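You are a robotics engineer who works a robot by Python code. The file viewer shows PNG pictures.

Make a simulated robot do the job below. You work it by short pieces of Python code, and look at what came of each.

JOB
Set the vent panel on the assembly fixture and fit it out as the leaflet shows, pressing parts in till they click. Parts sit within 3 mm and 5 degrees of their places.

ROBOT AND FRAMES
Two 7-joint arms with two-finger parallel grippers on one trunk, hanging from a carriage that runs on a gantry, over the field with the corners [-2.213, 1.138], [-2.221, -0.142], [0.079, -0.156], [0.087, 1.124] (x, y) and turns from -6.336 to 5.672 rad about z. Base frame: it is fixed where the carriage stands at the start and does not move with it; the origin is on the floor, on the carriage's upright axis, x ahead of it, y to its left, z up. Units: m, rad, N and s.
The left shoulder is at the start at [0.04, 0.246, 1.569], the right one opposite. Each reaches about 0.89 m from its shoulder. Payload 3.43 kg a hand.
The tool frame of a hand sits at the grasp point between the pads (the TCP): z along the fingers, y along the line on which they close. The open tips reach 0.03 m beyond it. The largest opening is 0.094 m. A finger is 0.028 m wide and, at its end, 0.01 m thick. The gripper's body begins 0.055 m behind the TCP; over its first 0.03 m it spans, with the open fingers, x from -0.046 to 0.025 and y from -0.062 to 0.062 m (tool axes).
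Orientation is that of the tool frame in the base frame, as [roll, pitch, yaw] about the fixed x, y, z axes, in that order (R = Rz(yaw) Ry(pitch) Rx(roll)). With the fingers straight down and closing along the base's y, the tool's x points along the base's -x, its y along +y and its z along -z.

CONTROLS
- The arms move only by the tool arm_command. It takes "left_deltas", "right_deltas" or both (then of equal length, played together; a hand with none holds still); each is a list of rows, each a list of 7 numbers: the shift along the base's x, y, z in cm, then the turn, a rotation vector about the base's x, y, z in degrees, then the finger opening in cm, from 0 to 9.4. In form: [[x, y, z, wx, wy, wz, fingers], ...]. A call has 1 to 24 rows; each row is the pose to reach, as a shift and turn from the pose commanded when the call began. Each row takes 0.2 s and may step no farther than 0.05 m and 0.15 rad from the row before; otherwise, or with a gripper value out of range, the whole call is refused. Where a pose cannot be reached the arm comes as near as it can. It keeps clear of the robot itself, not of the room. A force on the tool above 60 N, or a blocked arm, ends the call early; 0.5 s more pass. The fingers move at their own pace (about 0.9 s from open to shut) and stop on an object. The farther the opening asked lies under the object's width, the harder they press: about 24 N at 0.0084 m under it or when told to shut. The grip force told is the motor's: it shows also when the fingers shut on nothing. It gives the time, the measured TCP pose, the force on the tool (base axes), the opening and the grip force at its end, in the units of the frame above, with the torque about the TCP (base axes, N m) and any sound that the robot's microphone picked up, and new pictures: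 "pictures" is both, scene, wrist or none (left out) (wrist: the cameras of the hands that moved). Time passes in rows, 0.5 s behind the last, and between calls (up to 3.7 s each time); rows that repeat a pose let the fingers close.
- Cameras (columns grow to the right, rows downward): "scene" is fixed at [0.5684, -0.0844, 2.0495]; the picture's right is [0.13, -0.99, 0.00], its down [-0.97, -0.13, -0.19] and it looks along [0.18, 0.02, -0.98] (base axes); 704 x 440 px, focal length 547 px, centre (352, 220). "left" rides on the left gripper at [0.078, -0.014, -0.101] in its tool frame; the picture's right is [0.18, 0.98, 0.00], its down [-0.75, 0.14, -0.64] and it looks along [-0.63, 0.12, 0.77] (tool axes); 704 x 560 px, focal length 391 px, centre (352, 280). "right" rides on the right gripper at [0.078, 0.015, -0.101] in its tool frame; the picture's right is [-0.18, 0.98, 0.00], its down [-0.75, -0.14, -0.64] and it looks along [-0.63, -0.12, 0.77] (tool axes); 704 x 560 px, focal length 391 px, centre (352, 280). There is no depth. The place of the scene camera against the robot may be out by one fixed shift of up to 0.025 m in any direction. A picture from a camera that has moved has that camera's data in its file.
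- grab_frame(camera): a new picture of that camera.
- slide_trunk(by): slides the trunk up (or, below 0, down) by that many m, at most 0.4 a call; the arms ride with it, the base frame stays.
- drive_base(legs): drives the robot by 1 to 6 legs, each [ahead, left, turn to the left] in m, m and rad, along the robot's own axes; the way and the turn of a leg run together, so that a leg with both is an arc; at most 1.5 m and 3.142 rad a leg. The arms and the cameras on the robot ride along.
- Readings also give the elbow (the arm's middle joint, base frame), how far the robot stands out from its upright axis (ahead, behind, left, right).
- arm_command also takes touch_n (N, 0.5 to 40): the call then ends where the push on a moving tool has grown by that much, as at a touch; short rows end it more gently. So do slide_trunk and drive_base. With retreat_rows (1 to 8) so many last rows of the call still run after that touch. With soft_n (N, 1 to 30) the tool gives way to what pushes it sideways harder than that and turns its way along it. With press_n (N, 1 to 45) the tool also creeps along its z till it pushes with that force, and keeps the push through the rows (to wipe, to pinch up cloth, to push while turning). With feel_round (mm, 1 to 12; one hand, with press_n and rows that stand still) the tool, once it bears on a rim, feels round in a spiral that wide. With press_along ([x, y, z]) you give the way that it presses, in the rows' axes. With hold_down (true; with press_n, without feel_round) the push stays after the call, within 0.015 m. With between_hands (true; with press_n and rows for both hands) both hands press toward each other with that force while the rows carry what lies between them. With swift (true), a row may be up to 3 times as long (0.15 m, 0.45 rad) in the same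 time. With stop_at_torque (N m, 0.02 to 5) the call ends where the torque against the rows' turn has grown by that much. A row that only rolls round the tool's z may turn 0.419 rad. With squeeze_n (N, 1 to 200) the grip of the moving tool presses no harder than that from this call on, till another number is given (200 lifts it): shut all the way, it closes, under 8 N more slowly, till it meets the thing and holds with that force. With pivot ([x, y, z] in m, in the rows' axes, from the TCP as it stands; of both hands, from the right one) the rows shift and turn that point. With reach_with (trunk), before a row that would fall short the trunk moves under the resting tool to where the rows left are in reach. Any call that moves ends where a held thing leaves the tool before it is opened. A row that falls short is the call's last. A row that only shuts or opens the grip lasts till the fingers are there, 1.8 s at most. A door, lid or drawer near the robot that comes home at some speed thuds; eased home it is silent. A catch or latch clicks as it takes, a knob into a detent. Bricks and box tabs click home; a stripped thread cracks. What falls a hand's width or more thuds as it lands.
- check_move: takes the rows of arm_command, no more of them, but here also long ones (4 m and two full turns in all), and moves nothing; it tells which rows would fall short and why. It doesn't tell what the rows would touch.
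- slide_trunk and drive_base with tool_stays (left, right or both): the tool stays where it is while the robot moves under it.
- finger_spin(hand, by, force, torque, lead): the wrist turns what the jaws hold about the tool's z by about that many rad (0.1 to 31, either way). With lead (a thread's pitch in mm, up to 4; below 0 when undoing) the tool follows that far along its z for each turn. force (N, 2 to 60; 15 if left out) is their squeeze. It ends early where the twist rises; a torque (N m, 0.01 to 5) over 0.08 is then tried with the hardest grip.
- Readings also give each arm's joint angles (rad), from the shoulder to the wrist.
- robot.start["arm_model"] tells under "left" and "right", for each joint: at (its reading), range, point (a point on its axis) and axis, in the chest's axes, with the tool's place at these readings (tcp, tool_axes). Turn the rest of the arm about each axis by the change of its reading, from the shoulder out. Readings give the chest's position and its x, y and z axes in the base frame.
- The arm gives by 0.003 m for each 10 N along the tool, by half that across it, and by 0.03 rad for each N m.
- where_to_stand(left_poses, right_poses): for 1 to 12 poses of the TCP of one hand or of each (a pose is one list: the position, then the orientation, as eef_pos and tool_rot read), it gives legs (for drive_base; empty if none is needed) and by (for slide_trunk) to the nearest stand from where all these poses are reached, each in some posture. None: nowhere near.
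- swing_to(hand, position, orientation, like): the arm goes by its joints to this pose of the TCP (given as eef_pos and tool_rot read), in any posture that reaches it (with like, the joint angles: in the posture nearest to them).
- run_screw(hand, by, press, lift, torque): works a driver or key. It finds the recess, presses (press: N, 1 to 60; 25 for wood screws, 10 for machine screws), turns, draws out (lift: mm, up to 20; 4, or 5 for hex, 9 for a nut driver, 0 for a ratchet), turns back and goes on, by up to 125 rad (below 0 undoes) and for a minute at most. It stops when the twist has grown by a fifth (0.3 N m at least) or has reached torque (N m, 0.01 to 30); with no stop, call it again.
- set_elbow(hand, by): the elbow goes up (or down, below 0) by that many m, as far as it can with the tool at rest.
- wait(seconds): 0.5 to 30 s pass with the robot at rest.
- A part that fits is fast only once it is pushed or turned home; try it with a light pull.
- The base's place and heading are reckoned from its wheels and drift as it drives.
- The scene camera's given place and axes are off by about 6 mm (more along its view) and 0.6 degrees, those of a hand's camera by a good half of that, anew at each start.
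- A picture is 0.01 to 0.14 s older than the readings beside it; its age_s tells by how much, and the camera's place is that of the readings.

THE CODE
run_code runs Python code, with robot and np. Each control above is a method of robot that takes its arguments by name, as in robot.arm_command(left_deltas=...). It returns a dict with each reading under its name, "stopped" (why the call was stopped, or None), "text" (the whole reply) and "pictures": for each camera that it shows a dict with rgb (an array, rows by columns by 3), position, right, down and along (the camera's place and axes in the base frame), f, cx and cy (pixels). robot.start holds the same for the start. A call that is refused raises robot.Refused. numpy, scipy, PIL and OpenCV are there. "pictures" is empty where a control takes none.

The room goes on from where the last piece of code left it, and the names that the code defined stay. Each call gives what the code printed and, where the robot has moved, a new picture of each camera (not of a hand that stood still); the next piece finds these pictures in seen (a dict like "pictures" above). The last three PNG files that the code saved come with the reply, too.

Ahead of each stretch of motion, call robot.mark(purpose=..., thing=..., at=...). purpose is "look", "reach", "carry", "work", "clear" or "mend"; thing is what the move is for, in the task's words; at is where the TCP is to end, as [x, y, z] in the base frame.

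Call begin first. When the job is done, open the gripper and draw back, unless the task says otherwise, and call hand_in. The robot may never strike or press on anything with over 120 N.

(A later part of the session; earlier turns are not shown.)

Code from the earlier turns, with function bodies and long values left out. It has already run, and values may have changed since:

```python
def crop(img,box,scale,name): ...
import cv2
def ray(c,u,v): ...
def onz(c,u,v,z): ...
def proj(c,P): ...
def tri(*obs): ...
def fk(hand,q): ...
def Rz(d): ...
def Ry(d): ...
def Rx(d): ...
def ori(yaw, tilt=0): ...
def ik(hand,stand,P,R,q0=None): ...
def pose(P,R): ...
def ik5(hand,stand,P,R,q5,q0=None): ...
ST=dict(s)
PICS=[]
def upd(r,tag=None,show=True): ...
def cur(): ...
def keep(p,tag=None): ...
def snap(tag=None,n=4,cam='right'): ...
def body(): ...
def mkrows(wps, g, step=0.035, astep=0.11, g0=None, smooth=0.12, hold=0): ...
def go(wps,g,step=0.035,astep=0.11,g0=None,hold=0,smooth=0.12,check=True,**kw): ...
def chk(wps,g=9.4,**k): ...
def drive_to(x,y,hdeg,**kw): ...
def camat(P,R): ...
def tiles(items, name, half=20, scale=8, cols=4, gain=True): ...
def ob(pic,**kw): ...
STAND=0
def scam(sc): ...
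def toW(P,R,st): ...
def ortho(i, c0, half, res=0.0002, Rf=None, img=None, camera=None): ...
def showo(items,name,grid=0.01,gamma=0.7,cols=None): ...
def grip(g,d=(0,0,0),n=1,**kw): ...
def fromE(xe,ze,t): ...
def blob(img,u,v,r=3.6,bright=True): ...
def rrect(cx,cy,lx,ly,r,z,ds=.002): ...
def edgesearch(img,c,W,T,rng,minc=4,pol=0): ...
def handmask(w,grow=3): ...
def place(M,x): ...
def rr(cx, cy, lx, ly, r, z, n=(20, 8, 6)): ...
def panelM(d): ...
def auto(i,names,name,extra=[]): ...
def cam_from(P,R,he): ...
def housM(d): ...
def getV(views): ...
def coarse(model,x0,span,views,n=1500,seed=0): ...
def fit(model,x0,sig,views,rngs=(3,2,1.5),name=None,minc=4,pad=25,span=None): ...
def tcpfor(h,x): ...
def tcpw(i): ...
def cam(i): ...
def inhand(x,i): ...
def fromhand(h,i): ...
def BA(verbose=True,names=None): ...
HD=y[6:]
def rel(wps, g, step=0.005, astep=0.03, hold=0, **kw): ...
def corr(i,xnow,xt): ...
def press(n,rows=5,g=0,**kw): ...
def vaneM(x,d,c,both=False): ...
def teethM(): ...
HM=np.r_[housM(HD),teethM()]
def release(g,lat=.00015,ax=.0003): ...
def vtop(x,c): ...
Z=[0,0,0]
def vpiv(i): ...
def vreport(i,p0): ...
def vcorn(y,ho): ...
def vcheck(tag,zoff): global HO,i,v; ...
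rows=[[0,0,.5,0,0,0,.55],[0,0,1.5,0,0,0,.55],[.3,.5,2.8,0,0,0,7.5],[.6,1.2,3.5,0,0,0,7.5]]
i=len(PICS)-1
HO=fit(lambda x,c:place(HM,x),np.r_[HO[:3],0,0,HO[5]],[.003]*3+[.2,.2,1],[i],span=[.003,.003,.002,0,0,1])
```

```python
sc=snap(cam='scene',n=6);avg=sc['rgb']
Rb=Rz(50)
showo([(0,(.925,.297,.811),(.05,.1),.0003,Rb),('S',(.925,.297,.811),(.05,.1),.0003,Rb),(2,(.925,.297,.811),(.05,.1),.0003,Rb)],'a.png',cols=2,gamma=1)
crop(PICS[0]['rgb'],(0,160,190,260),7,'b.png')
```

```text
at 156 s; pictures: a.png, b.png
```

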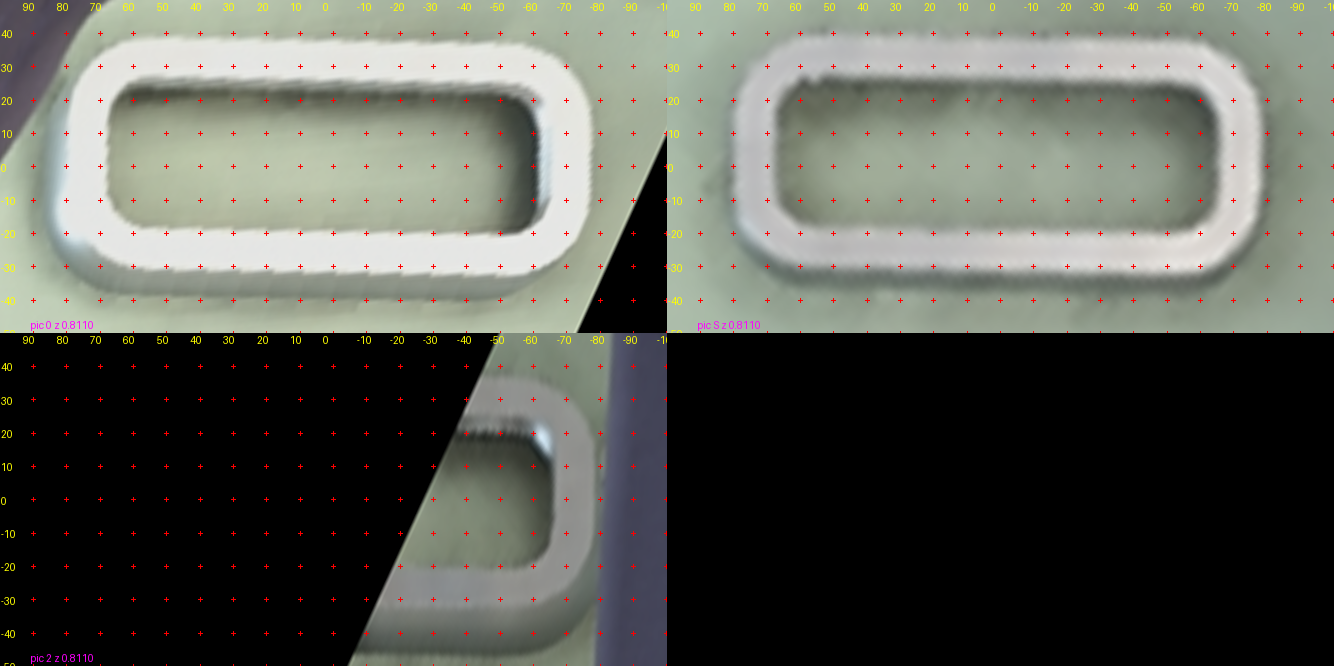

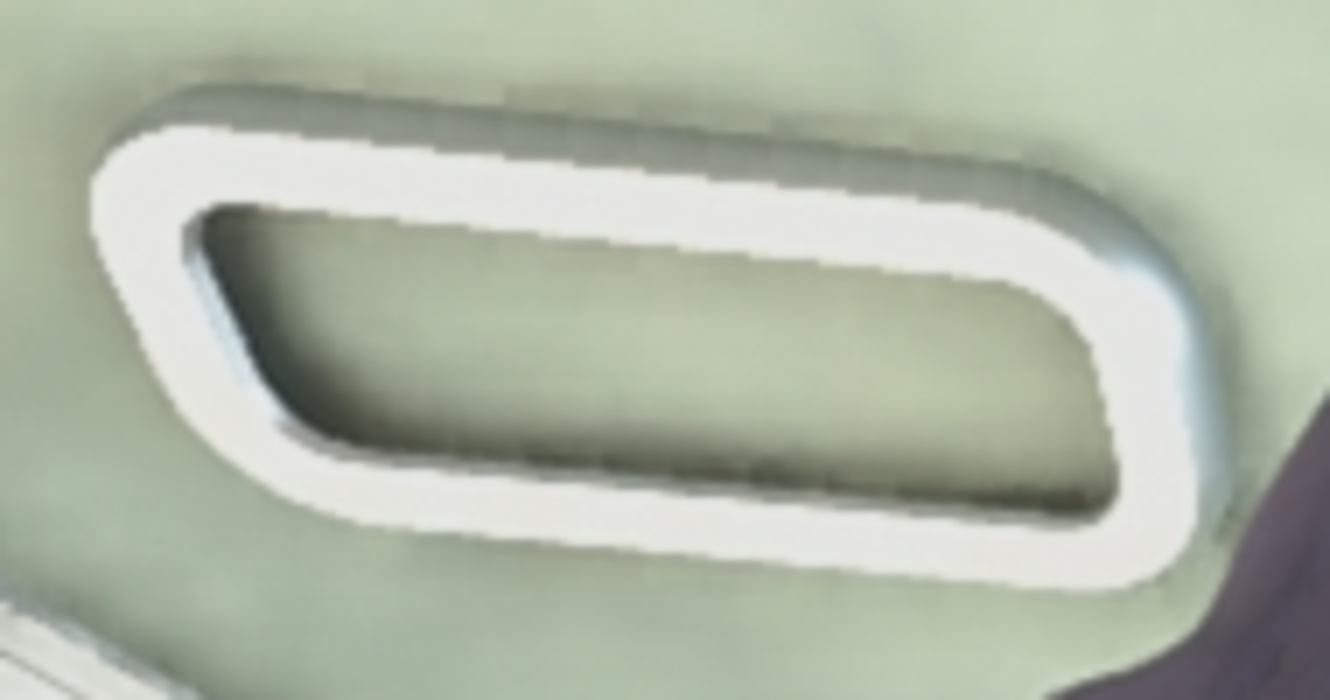

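```python
def bezM(d):
    il,iw,ir,fw=d
    return np.r_[rr(0,0,il,iw,ir,0,(40,8,10)),rr(0,0,il+2*fw,iw+2*fw,ir+fw,0,(40,8,10))]
x=fit(lambda x,c:place(bezM(x[6:]),x),[.9265,.2996,.811,0,0,-40.9,.133,.045,.011,.012],[.003]*3+[.1,.1,2]+[.003]*4,[0,2,(avg,cam('S'))],rngs=(2,1.5,1.5))
BZ=x[:6];BD=x[6:]
robot.mark(purpose='reach',thing='bezel',at=[.9265,.2996,.832])
for p in PICS: p.setdefault('stand',STAND)
drive_to(0.077,0.26,66.1);STAND=1
W=[((.9265,.2996,1.06),ori(-40.9))]
rows=mkrows(W,8.8);t=robot.check_move(right_deltas=rows)['text'];print(len(rows),t)
if 'every row' in t:
    upd(robot.arm_command(right_deltas=rows))
    upd(robot.slide_trunk(by=-0.195));body()
    p=snap('bezel',4);i=len(PICS)-1
    BZ=fit(lambda x,c:place(bezM(BD),x),BZ,[.003]*3+[.1,.1,2],[i],span=[.006,.006,.002,0,0,2],name='a.png')
```

```text
fit [  0.9268   0.3004   0.81    -0.0089  -0.0094 -40.9907   0.1332   0.0453
   0.013    0.0123] n 511 med|e| 0.10 sd [0.0002 0.0001 0.0003 0.0981 0.0933 0.1183 0.0003 0.0002 0.0005 0.0001]
t 157.8 P [0.7404 0.2439 0.9928] zaxis [-0.005  0.005 -1.   ] yaw -90.3 F [0.2, -0.4, -0.4] T [-0.01, -0.01, 0.02] w 0.0752 g 0.1 stop: None
11 every row is in reach
t 160.5 P [0.9261 0.3004 1.0604] zaxis [-0.001 -0.001 -1.   ] yaw -41.3 F [0.1, 0.3, -1.0] T [-0.03, 0.01, -0.02] w 0.0883 g 0.0 stop: None
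   | right joints allow a turn about the tool's z of: [3.142, -4.887]
t 163.3 P [0.9266 0.3001 0.8675] zaxis [ 0.001 -0.    -1.   ] yaw -40.9 F [0.4, -0.1, 0.3] T [-0.03, -0.02, 0.01] w 0.0883 g 0.1 stop: None
q [0.553, 0.614, 0.775, 0.73, 0.449, -1.527, 0.471] elbow [0.5767, 0.2601, 1.1005] base [0.0728, 0.2652, 1.16] chest [0.0749, 0.2641, 1.3162]
pic 60 bezel
fit [  0.927    0.2985   0.81    -0.0154  -0.0128 -40.9308] n 215 med|e| 0.40 sd [0.0001 0.0001 0.0001 0.0964 0.0835 0.0531]
at 163 s; pictures: scene, right, left, a.png
```

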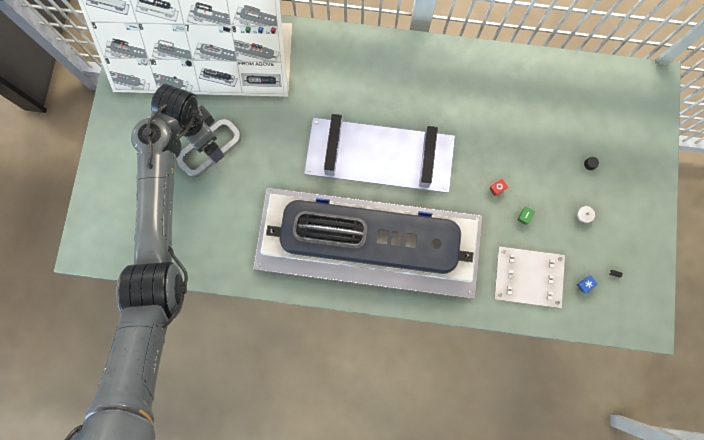

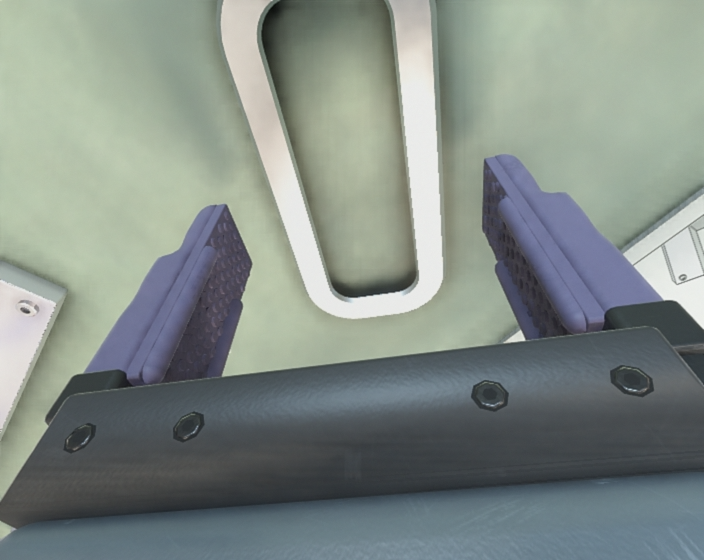

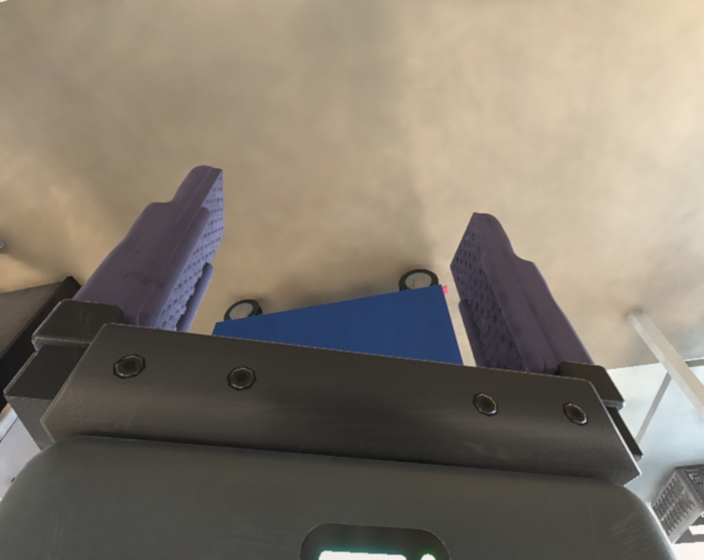

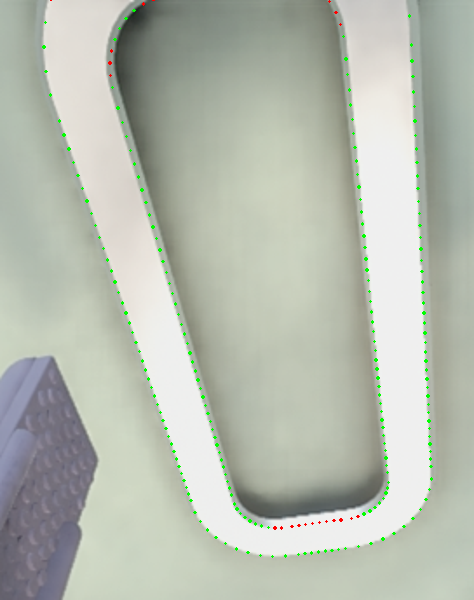

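```python
P,R=cur();d=np.r_[BZ[:2],.8322]-P
rel([([d[0],d[1],-.012],Z),(d,Z)],8.8,step=.009)
p=snap('atbezel',4);i=len(PICS)-1
BZ=fit(lambda x,c:place(bezM(BD),x),BZ,[.003]*3+[.1,.1,2],[i],span=[.006,.006,.002,0,0,2],name='a.png');print(inhand(BZ,i))
```

```text
t 164.9 P [0.9273 0.2981 0.8313] zaxis [-0.     0.001 -1.   ] yaw -40.9 F [0.0, -0.2, -0.2] T [0.01, 0.02, -0.02] w 0.0883 g 0.0 stop: None
   | right joints allow a turn about the tool's z of: [2.793, -4.538]
pic 61 atbezel
fit [  0.9279   0.298    0.8097   0.0226  -0.0893 -40.7814] n 184 med|e| 0.56 sd [0.0001 0.0001 0.0001 0.0965 0.0778 0.0467]
(array([-0.0005,  0.0003,  0.0216]), array([[-1.    ,  0.0018,  0.0026],
       [ 0.0018,  1.    ,  0.0002],
       [-0.0026,  0.0002, -1.    ]]))
at 165 s; pictures: scene, right, a.png
```

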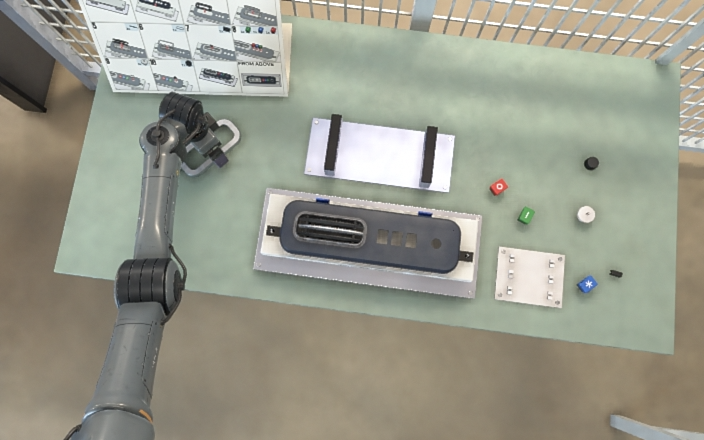

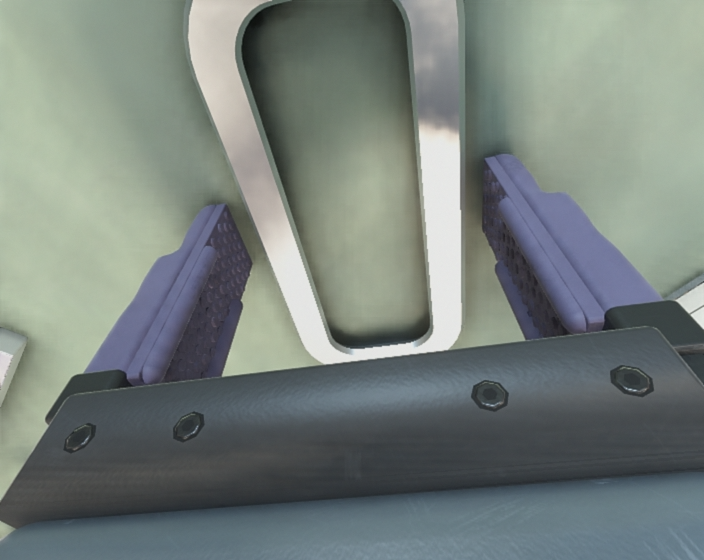

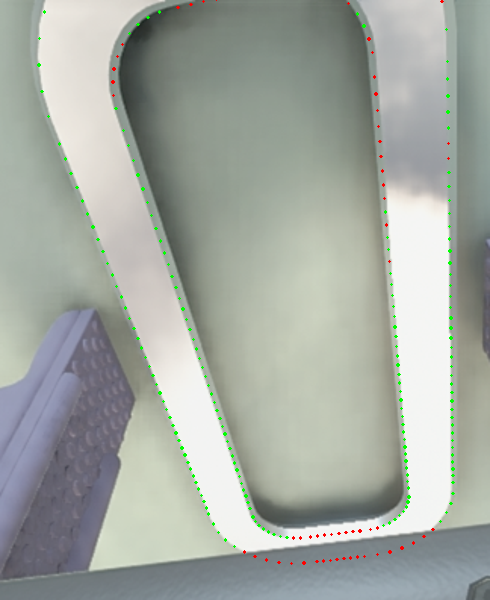

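```python
grip(0)
p=snap('bezelgrip',4);i=len(PICS)-1
assert ST['right_grip_width']>.06
x=fit(lambda x,c:place(bezM(x[6:]),x),np.r_[BZ,.135,.047,.013,.0112],[.003,.003,.0005]+[.3,.3,2]+[.003]*4,[i],span=[.002,.002,0,0,0,1,.002,.001,.001,.0005],name='a.png')
BD=x[6:];hb=inhand(x[:6],i);print(hb)
robot.mark(purpose='carry',thing='bezel',at=[.7497,-.017,.95])
upd(robot.slide_trunk(by=0.175))
bx,by,bh=ST['robot x, y, heading'];fin=(0.077,-0.148,57.)
Q=Rz(np.degrees(bh)-fin[2]);Pp=Q@(np.array([.7497,-.017,.985])-[fin[0],fin[1],0])+[bx,by,0];print(Pp)
rows=mkrows([(Pp,Q@ori(-90.2))],0);t=robot.check_move(right_deltas=rows)['text'];print(len(rows),t)
if 'every row' in t:
    upd(robot.arm_command(right_deltas=rows))
    for p in PICS: p.setdefault('stand',STAND)
    drive_to(*fin);STAND=2;body()
    p=snap('bezelhover',5);i=len(PICS)-1
```

```text
t 166.2 P [0.9276 0.2981 0.8316] zaxis [-0.     0.001 -1.   ] yaw -40.9 F [0.4, -0.4, -0.2] T [-0.01, -0.02, -0.03] w 0.0731 g 24.2 stop: None
   | right_mean force: [-0.31, -0.1, -0.02]
   | right joints allow a turn about the tool's z of: [2.793, -4.538]
pic 62 bezelgrip
fit [  0.9273   0.2982   0.8097   0.0942  -0.0787 -40.9066   0.1342   0.0461
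   0.0131   0.0117] n 189 med|e| 0.11 sd [0.0002 0.0003 0.0005 0.2058 0.1222 0.0348 0.0007 0.0002 0.0003 0.0001]
(array([ 0.0003, -0.0002,  0.0219]), array([[-1.    , -0.0004,  0.0024],
       [-0.0004,  1.    , -0.0011],
       [-0.0024, -0.0011, -1.    ]]))
t 168.9 P [0.9256 0.2983 1.0058] zaxis [-0.     0.001 -1.   ] yaw -40.9 F [-0.2, 0.2, -0.9] T [0.0, 0.03, 0.02] w 0.0731 g 23.9 stop: None
[0.7148 0.505  0.985 ]
12 every row is in reach
t 171.9 P [0.7162 0.5028 0.9836] zaxis [ 0.003 -0.002 -1.   ] yaw -80.7 F [-0.1, 0.3, -0.8] T [-0.03, 0.01, 0.0] w 0.0731 g 24.7 stop: None
   | right joints allow a turn about the tool's z of: [2.269, -6.283]
t 174.7 P [ 0.7442 -0.0057  0.9849] zaxis [ 0.003 -0.003 -1.   ] yaw -89.4 F [0.7, -0.6, -0.6] T [0.02, -0.01, 0.01] w 0.0731 g 24.2 stop: None
q [0.442, 0.175, 0.304, 1.105, 1.194, -1.59, 1.023] elbow [0.4504, -0.1378, 1.1998] base [0.0761, -0.1426, 1.002] chest [0.0739, -0.1448, 1.4889]
pic 63 bezelhover
at 175 s; pictures: scene, right, left, a.png
```

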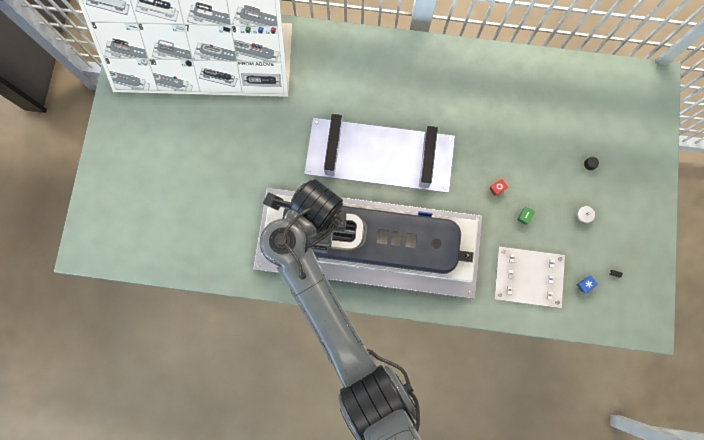

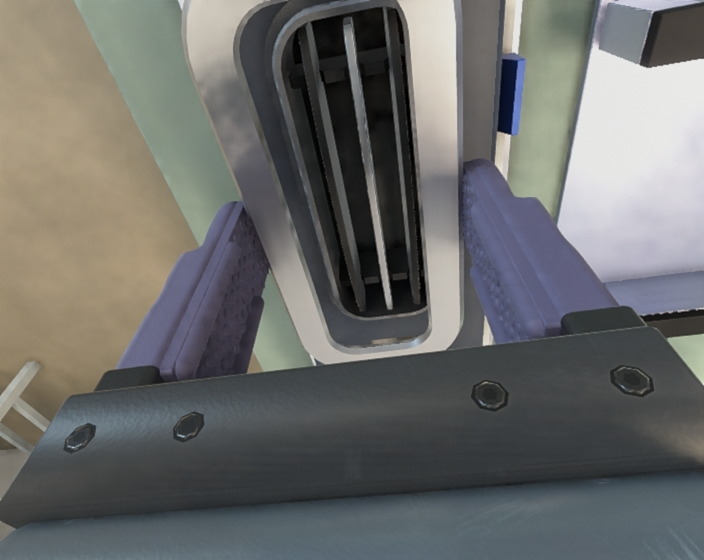

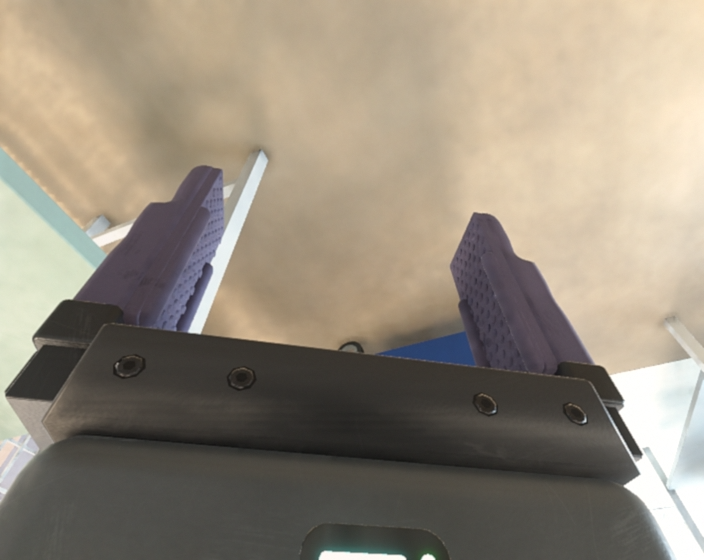

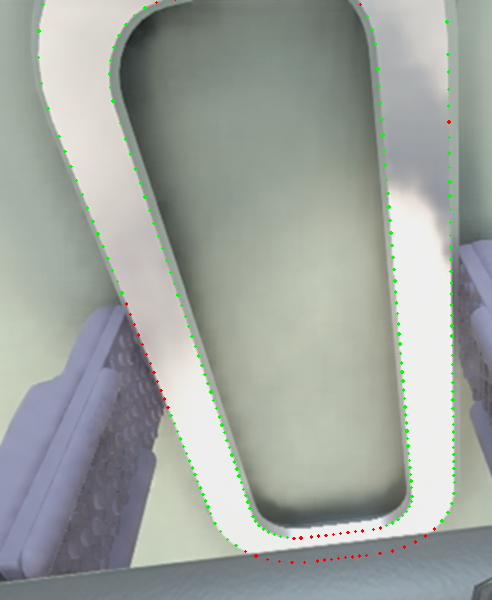

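```python
from matplotlib.path import Path
```

```text
Traceback (most recent call last):
  File "code97", line 2, in <module>
    from matplotlib.path import Path
ModuleNotFoundError: No module named 'matplotlib'
at 175 s; pictures: none, as the robot has not moved
```

```python
HM2=np.r_[rr(0,0,HD[0],HD[1],HD[2],0,(40,8,10)),rr(0,0,HD[0]+.0055,HD[1]+.0055,HD[2]+.00275,0,(40,8,10)),teethM()]
def bezcheck(i,guess,span=(.008,.008,.002,0,0,1.5)):
    global hb
    b=fit(lambda x,c:place(bezM(BD),x),fromhand(hb,i),[.001,.001,.0003]+[.3,.3,1],[i],rngs=(2,1.5))
    m=np.zeros((560,704),np.uint8)
    poly=proj(cam(i),place(rr(0,0,BD[0]-.002,BD[1]-.003,BD[2],-.003),b)[:,:3])
    cv2.fillPoly(m,[poly.round().astype(np.int32)],1)
    def mod(x,c):
        M=place(HM2,x);uv=proj(c,M[:,:3]);return np.c_[M,m[np.clip(uv[:,1],0,559).astype(int),np.clip(uv[:,0],0,703).astype(int)]]
    ho=fit(mod,guess,[.003]*3+[.2,.2,1],[i],span=list(span),name='a.png')
    print('bezel-housing',b-ho);return b,ho
b,HO=bezcheck(i,[.7495,-.017,.926,0,0,-90.2])
```

```text
fit [  0.7441  -0.0055   0.9631   0.2268  -0.3391 -89.3839] n 195 med|e| 0.12 sd [0.     0.0001 0.0001 0.1988 0.0847 0.0329]
fit [  0.75    -0.0172   0.9269   0.0137   0.1747 -90.2041] n 222 med|e| 0.26 sd [0.0001 0.0001 0.0002 0.1732 0.1488 0.0518]
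bezel-housing [-0.0059  0.0117  0.0362  0.2131 -0.5137  0.8202]
at 175 s; pictures: a.png
```

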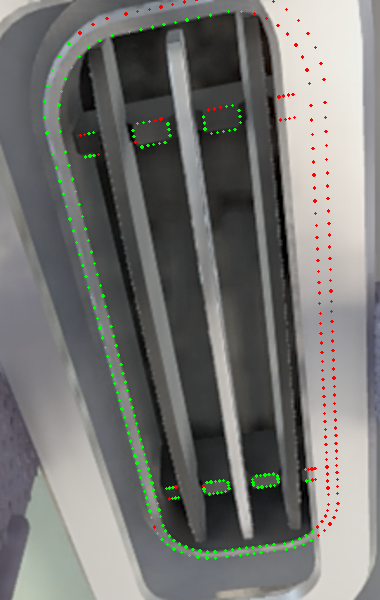

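```python
d,rv=corr(i,b,np.r_[HO[:2],HO[2]+.016,0,0,HO[5]]);rv[:2]*=.6
rel([([d[0],d[1],d[2]+.007],rv),(d,rv)],0,step=.005,hold=1)
p=snap('bezelhover2',5);i=len(PICS)-1
b,HO2=bezcheck(i,HO,(.002,.002,.001,0,0,.5))
showo([(i,HO2[:3]-[0,0,.0085],(.036,.08),.00014,Rz(HO2[5]+90))],'b.png',cols=1,gamma=.5)
```

```text
corr [ 0.0059 -0.0118 -0.0202] [ 0.3382  0.228  -0.8209]
t 176.8 P [ 0.7498 -0.0179  0.964 ] zaxis [-0.001 -0.002 -1.   ] yaw -89.9 F [0.2, -0.7, 0.0] T [0.0, 0.01, 0.03] w 0.0731 g 24.3 stop: None
   | right joints allow a turn about the tool's z of: [3.491, -6.283]
pic 64 bezelhover2
fit [  0.7496  -0.0177   0.9421   0.1291  -0.3385 -89.917 ] n 193 med|e| 0.08 sd [0.     0.0001 0.0001 0.1962 0.0828 0.033 ]
fit [  0.749   -0.0164   0.9266   0.0398   0.1083 -90.2252] n 119 med|e| 0.33 sd [0.0001 0.0001 0.0003 0.1664 0.183  0.0689]
bezel-housing [ 0.0007 -0.0013  0.0156  0.0893 -0.4468  0.3082]
at 177 s; pictures: scene, right, a.png, b.png
```

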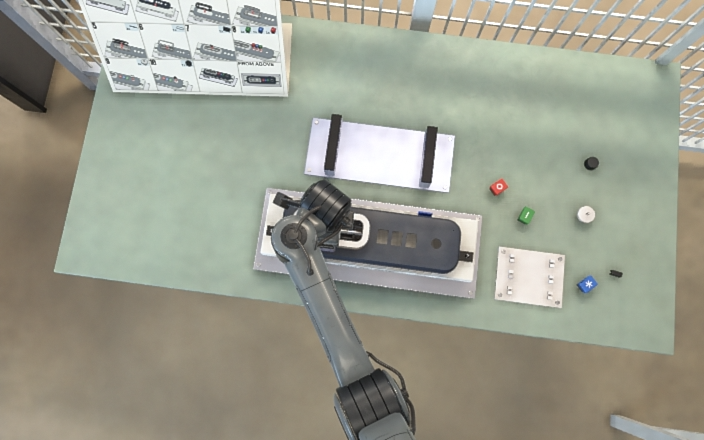

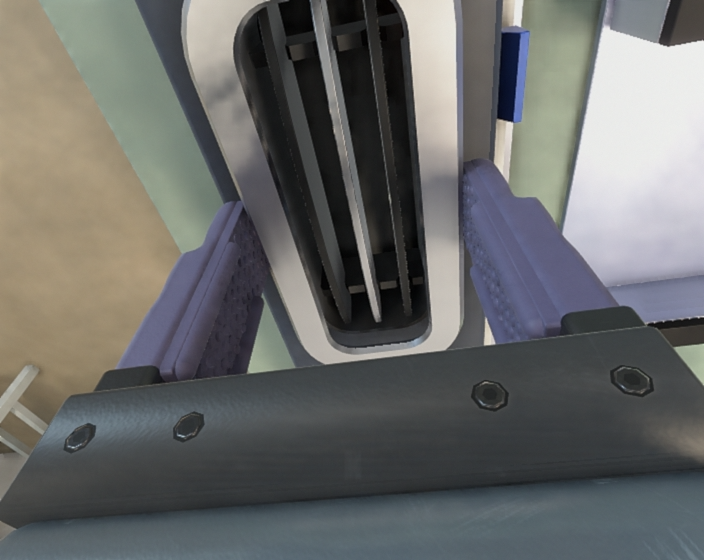

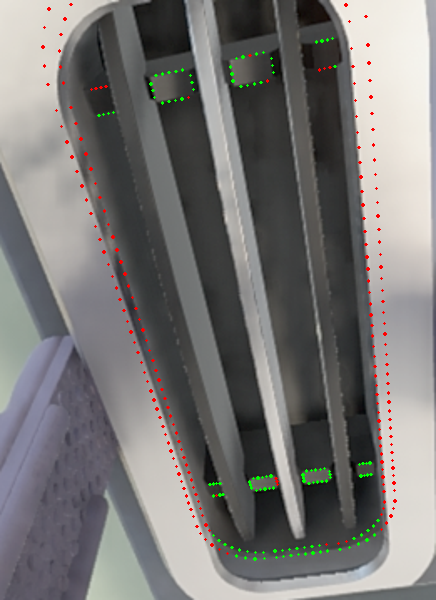

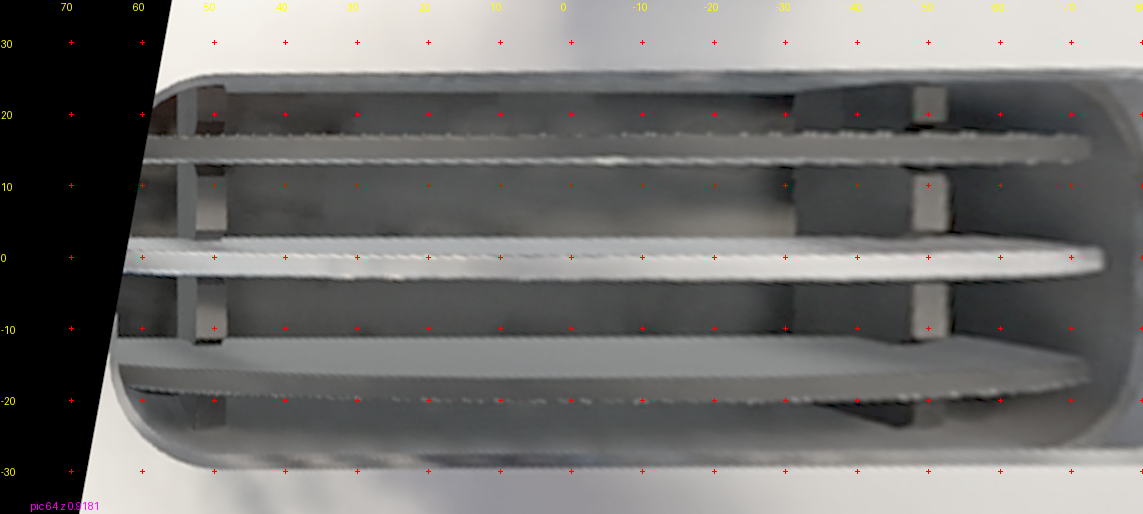

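```python
rv=[.2,0,-.2]
rel([([-.0006,.001,-.002],rv),([-.0008,.001,-.016],rv)],0,step=.002,touch_n=7)
p=snap('bezelin',5);i=len(PICS)-1
b,HO2=bezcheck(i,HO2,(.002,.002,.001,0,0,.5))
```

```text
t 179.5 P [ 0.7497 -0.0166  0.9531] zaxis [ 0.001 -0.    -1.   ] yaw -90.5 F [-1.0, 0.4, 1.0] T [-0.04, -0.03, -0.01] w 0.0731 g 24.1 stop: stopped in row 11 (right hand): the force on the tool changed by as much as was asked; the commanded pose now lies on the row's line, as far along as the tool got
   | right joints allow a turn about the tool's z of: [3.491, -6.283]
   | heard: snap
   | stopped in row 11 (right hand): the force on the tool changed by as much as was asked; the commanded pose now lies on the row's line, as far along as the tool got
pic 65 bezelin
fit [  0.7495  -0.0164   0.9312   0.2339  -0.2204 -90.5423] n 203 med|e| 0.12 sd [0.     0.0001 0.0001 0.1949 0.0809 0.0329]
fit [  0.7496  -0.0165   0.9277   0.1217  -0.0553 -90.255 ] n 86 med|e| 0.25 sd [0.0001 0.0001 0.0003 0.1715 0.1828 0.0693]
bezel-housing [-0.      0.0001  0.0035  0.1122 -0.1651 -0.2873]
at 180 s; pictures: scene, right, a.png
```

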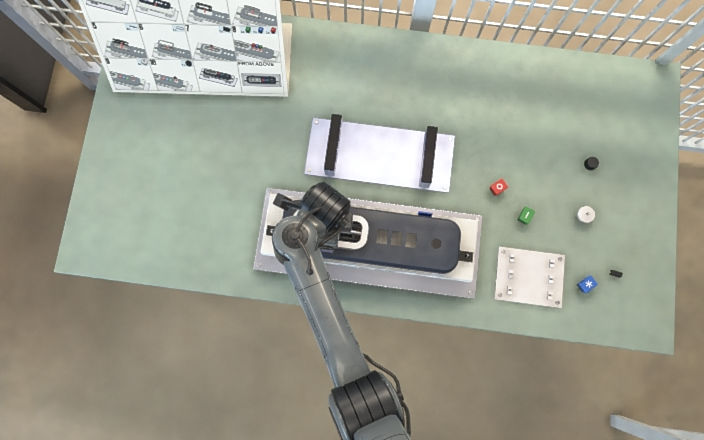

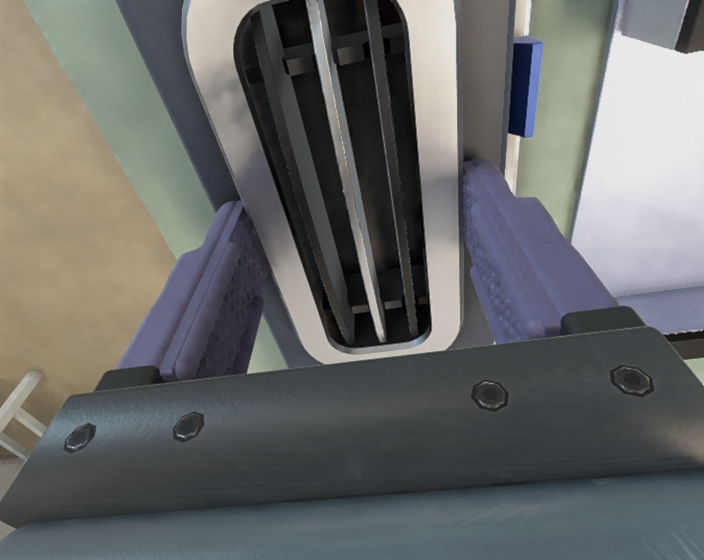

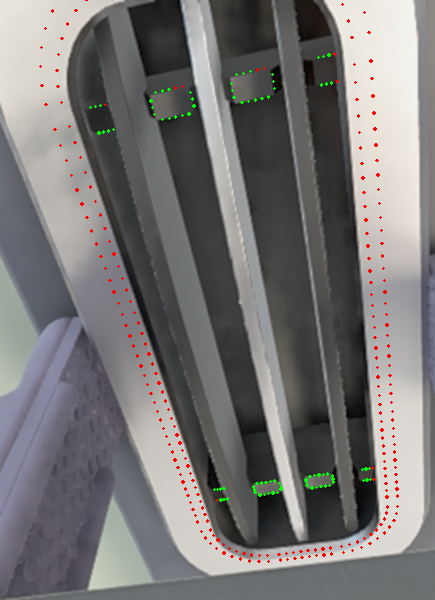

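```python
robot.mark(purpose='work',thing='bezel',at=[.7497,-.0166,.953])
press(15,rows=4)
robot.mark(purpose='clear',thing='bezel',at=[.7497,-.03,.99])
release(8.6)
SL=onz(cam('S'),616.2,273.6,.812);print(SL)
robot.mark(purpose='reach',thing='slider',at=[float(SL[0]),float(SL[1]),.835])
P,R=cur()
go([((P[0],P[1]-.003,.985),ori(-90.3)),((.748,-.165,1.0),ori(-90.3))],8.6,smooth=.07)
p=snap('holes',6);i=len(PICS)-1
def holesM(d):
    s3,sp,sl,sw,hd=d
    return np.r_[*[rr(s3+k*sp,0,sl,sw,0,0,(8,10,0)) for k in range(3)],rr(.136,0,hd,hd,hd/2,0,(0,0,8))]
showo([(i,(.749,-.18,.9165),(.03,.08),.00014)],'b.png',cols=1,gamma=.6)
```

```text
t 180.4 P [ 0.7498 -0.0167  0.9522] zaxis [ 0.001 -0.    -1.   ] yaw -90.5 F [-2.2, -2.2, 13.5] T [-0.12, 0.14, 0.02] w 0.0731 g 24.0 stop: None
   | right_mean force: [-3.77, -3.48, 13.75]
   | right joints allow a turn about the tool's z of: [3.491, -6.283]
t 181.3 P [ 0.7494 -0.0169  0.9526] zaxis [ 0.001 -0.    -1.   ] yaw -90.5 F [0.2, -0.6, -0.5] T [0.0, 0.02, 0.0] w 0.0863 g 0.1 stop: None
   | right joints allow a turn about the tool's z of: [3.491, -6.283]
[ 0.7481 -0.6587  0.812 ]
t 183.3 P [ 0.7472 -0.1644  0.9967] zaxis [-0.001  0.002 -1.   ] yaw -90.2 F [0.1, 0.5, 0.7] T [-0.02, 0.02, 0.01] w 0.0863 g 0.1 stop: None
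   | right joints allow a turn about the tool's z of: [2.269, -5.76]
pic 66 holes
at 183 s; pictures: scene, right, b.png
```

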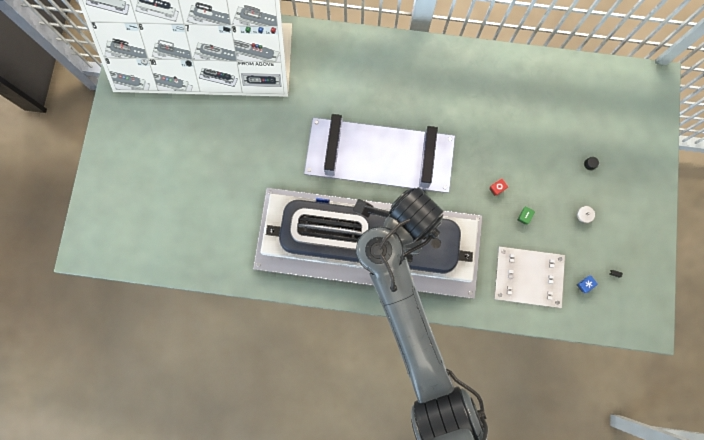

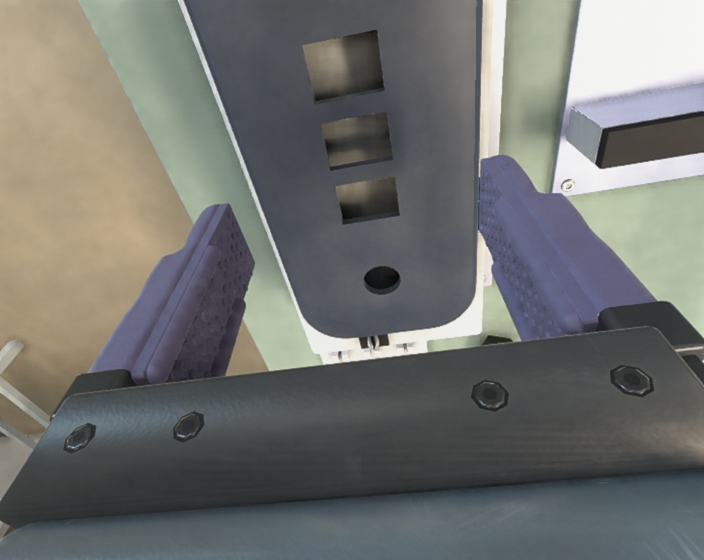

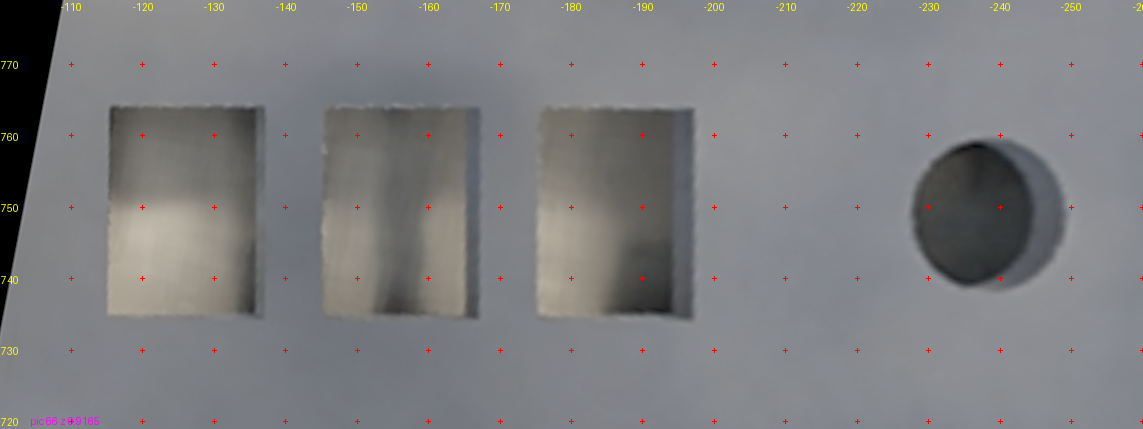

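```python
HOLD=np.array([.0237,.03005,.022,.0298,.0214]);PAN=np.array([.7494,-.1025,.9165,0,0,-90.2])
W=[((SL[0],SL[1],1.055),ori(-94))]
rows=mkrows(W,2.6);t=robot.check_move(right_deltas=rows)['text'];print(len(rows),t)
if 'every row' in t:
    upd(robot.arm_command(right_deltas=rows))
    p=snap('sliderhigh',4)
    upd(robot.slide_trunk(by=-0.19));body()
    p=snap('slider',6);i=len(PICS)-1
    crop(((p['rgb']/255)**.5*255).astype(np.uint8),(270,70,430,230),6,'a.png')
    crop(((PICS[22]['rgb']/255)**.5*255).astype(np.uint8),(440,270,480,320),12,'b.png')
```

```text
19 every row is in reach
t 187.6 P [ 0.7497 -0.6599  1.0567] zaxis [-0.006  0.001 -1.   ] yaw -93.9 F [0.8, -0.2, -0.2] T [-0.02, 0.0, 0.0] w 0.0262 g 0.1 stop: None
   | right joints allow a turn about the tool's z of: [3.316, -5.061]
pic 67 sliderhigh
t 190.3 P [ 0.7498 -0.6586  0.8672] zaxis [-0.006  0.001 -1.   ] yaw -93.9 F [-1.1, -0.6, -0.2] T [-0.02, 0.01, -0.01] w 0.0262 g 0.1 stop: None
q [-0.108, 0.801, 1.709, 0.768, 0.703, -1.581, 0.272] elbow [0.5142, -0.4083, 1.088] base [0.076, -0.143, 1.002] chest [0.0744, -0.1441, 1.2991]
pic 68 slider
at 190 s; pictures: scene, right, left, a.png, b.png
```

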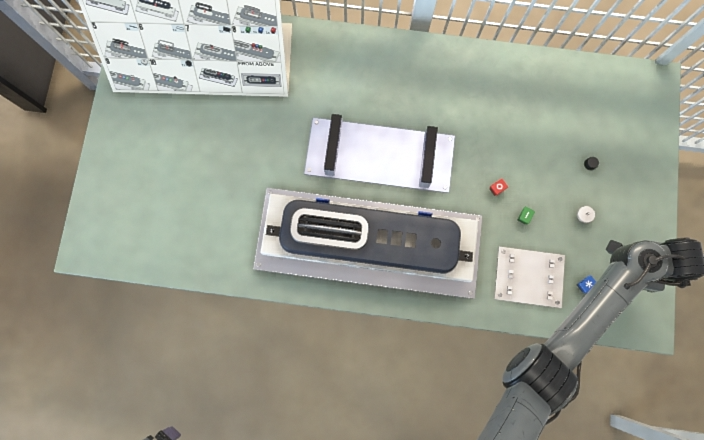

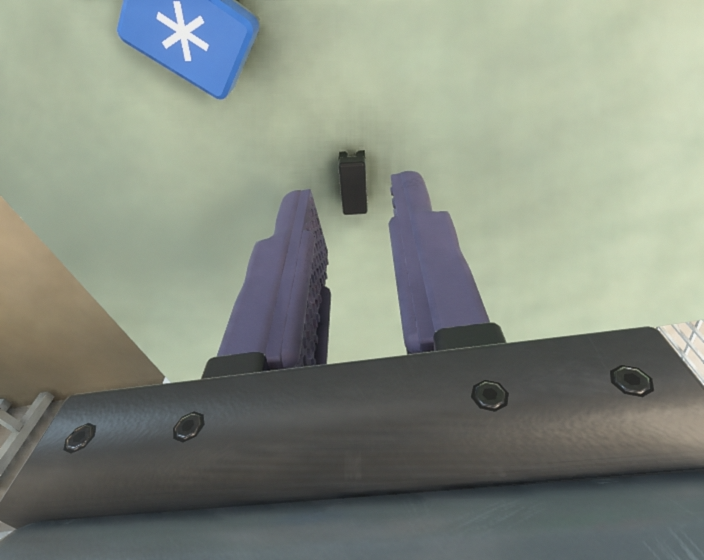

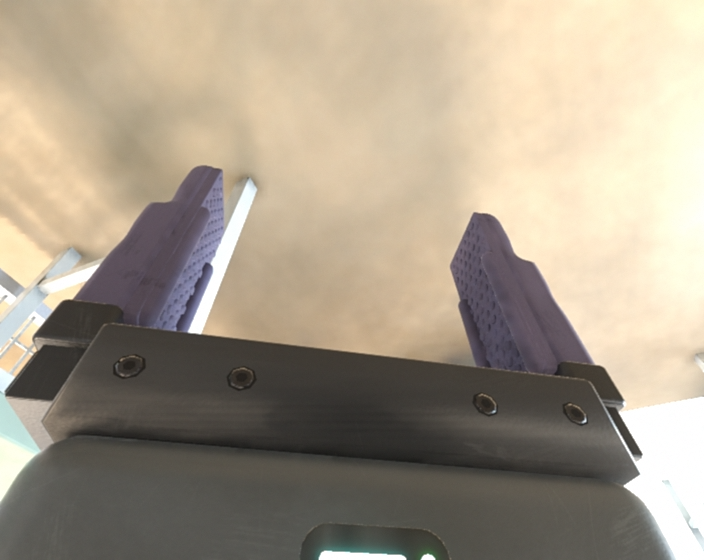

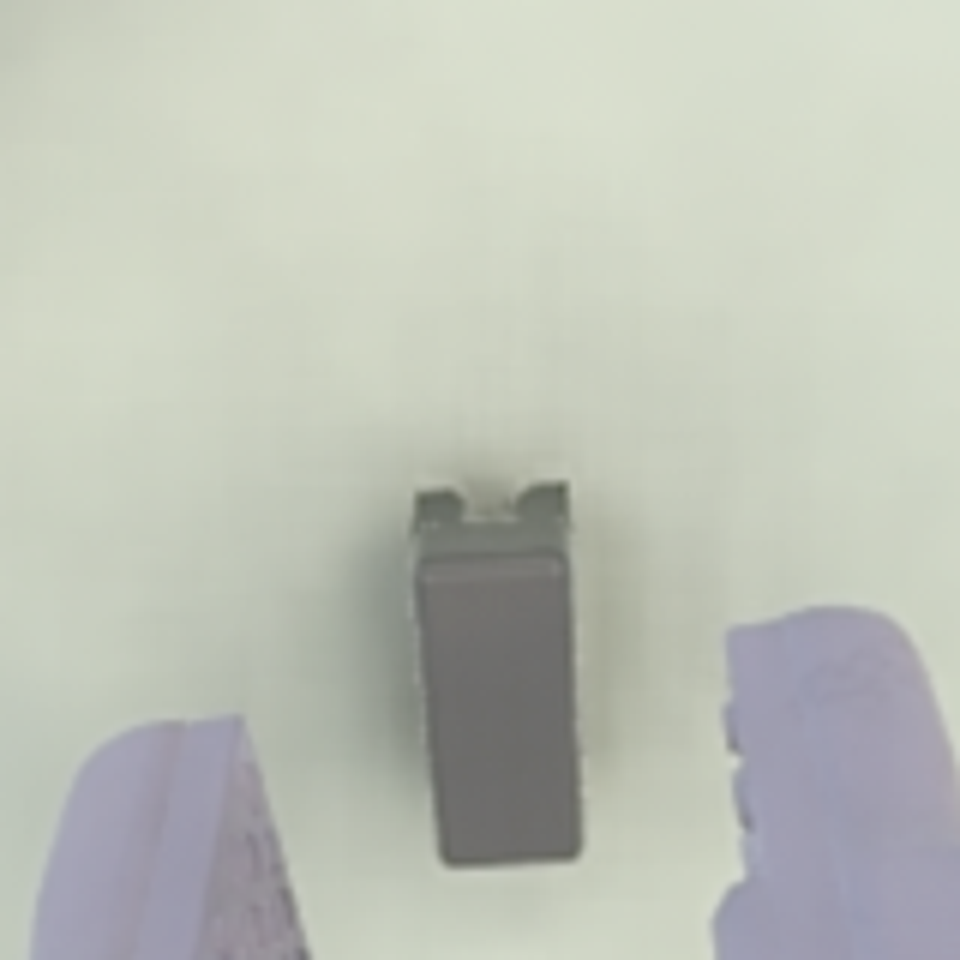

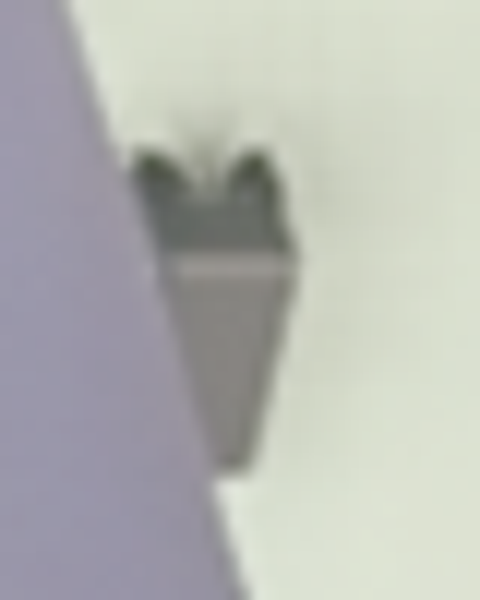

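```python
c=cam(68)
A=onz(c,339.2,152,.7985);B=onz(c,364.7,150.3,.7985);print(A,B,np.linalg.norm(A-B))
for z in(.808,.811,.814):
    print(z,onz(c,352.3,163.2,z),onz(c,355.2,213.9,z),onz(c,351.7,156.8,z-.007))
x=fit(lambda x,c:place(rr(0,0,x[6],x[7],.001,0,(14,6,0)),x),[.7485,-.6585,.812,0,0,-101,.024,.010],[.003,.003,.003,.1,.1,3,.002,.001],[67,68],span=[.003,.003,.002,0,0,4,.002,.001],name='a.png')
```

```text
[ 0.7444 -0.6485  0.7985] [ 0.7551 -0.6505  0.7985] 0.010871912500556382
0.808 [ 0.7496 -0.6508  0.808 ] [ 0.745 -0.674  0.808] [ 0.7493 -0.6509  0.801 ]
0.811 [ 0.75   -0.6496  0.811 ] [ 0.7454 -0.6723  0.811 ] [ 0.7496 -0.6497  0.804 ]
0.814 [ 0.7503 -0.6483  0.814 ] [ 0.7459 -0.6706  0.814 ] [ 0.75   -0.6485  0.807 ]
fit [   0.7472   -0.6629    0.8065   -0.0006    0.0029 -100.8925    0.0249
    0.0109] n 78 med|e| 0.33 sd [0.0001 0.0003 0.0007 0.1    0.1    0.5314 0.0002 0.0001]
at 190 s; pictures: a.png
```

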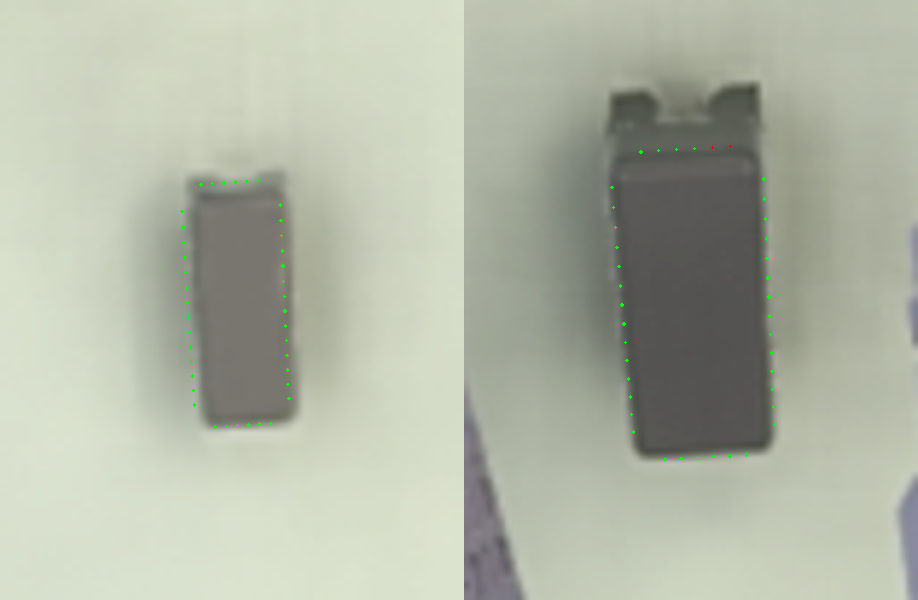

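```python
robot.mark(purpose='reach',thing='slider',at=[.7476,-.661,.837])
go([((.7476,-.661,.853),ori(-101)),((.7476,-.661,.837),ori(-101))],2.6,step=.008,astep=.06)
p=snap('atslider',6);i=len(PICS)-1
Rs=Rz(-11)
showo([(k,(.7476,-.661,z),(.012,.022),.0001,Rs) for z in(.812,.7985) for k in(67,68,i)],'a.png',cols=3,gamma=.5,grid=.005)
```

```text
t 191.9 P [ 0.7477 -0.6623  0.8371] zaxis [ 0.003  0.005 -1.   ] yaw -101.1 F [0.3, 0.1, -0.6] T [0.02, 0.02, 0.0] w 0.0262 g 0.1 stop: None
   | right joints allow a turn about the tool's z of: [2.967, -5.061]
pic 69 atslider
at 192 s; pictures: scene, right, a.png
```

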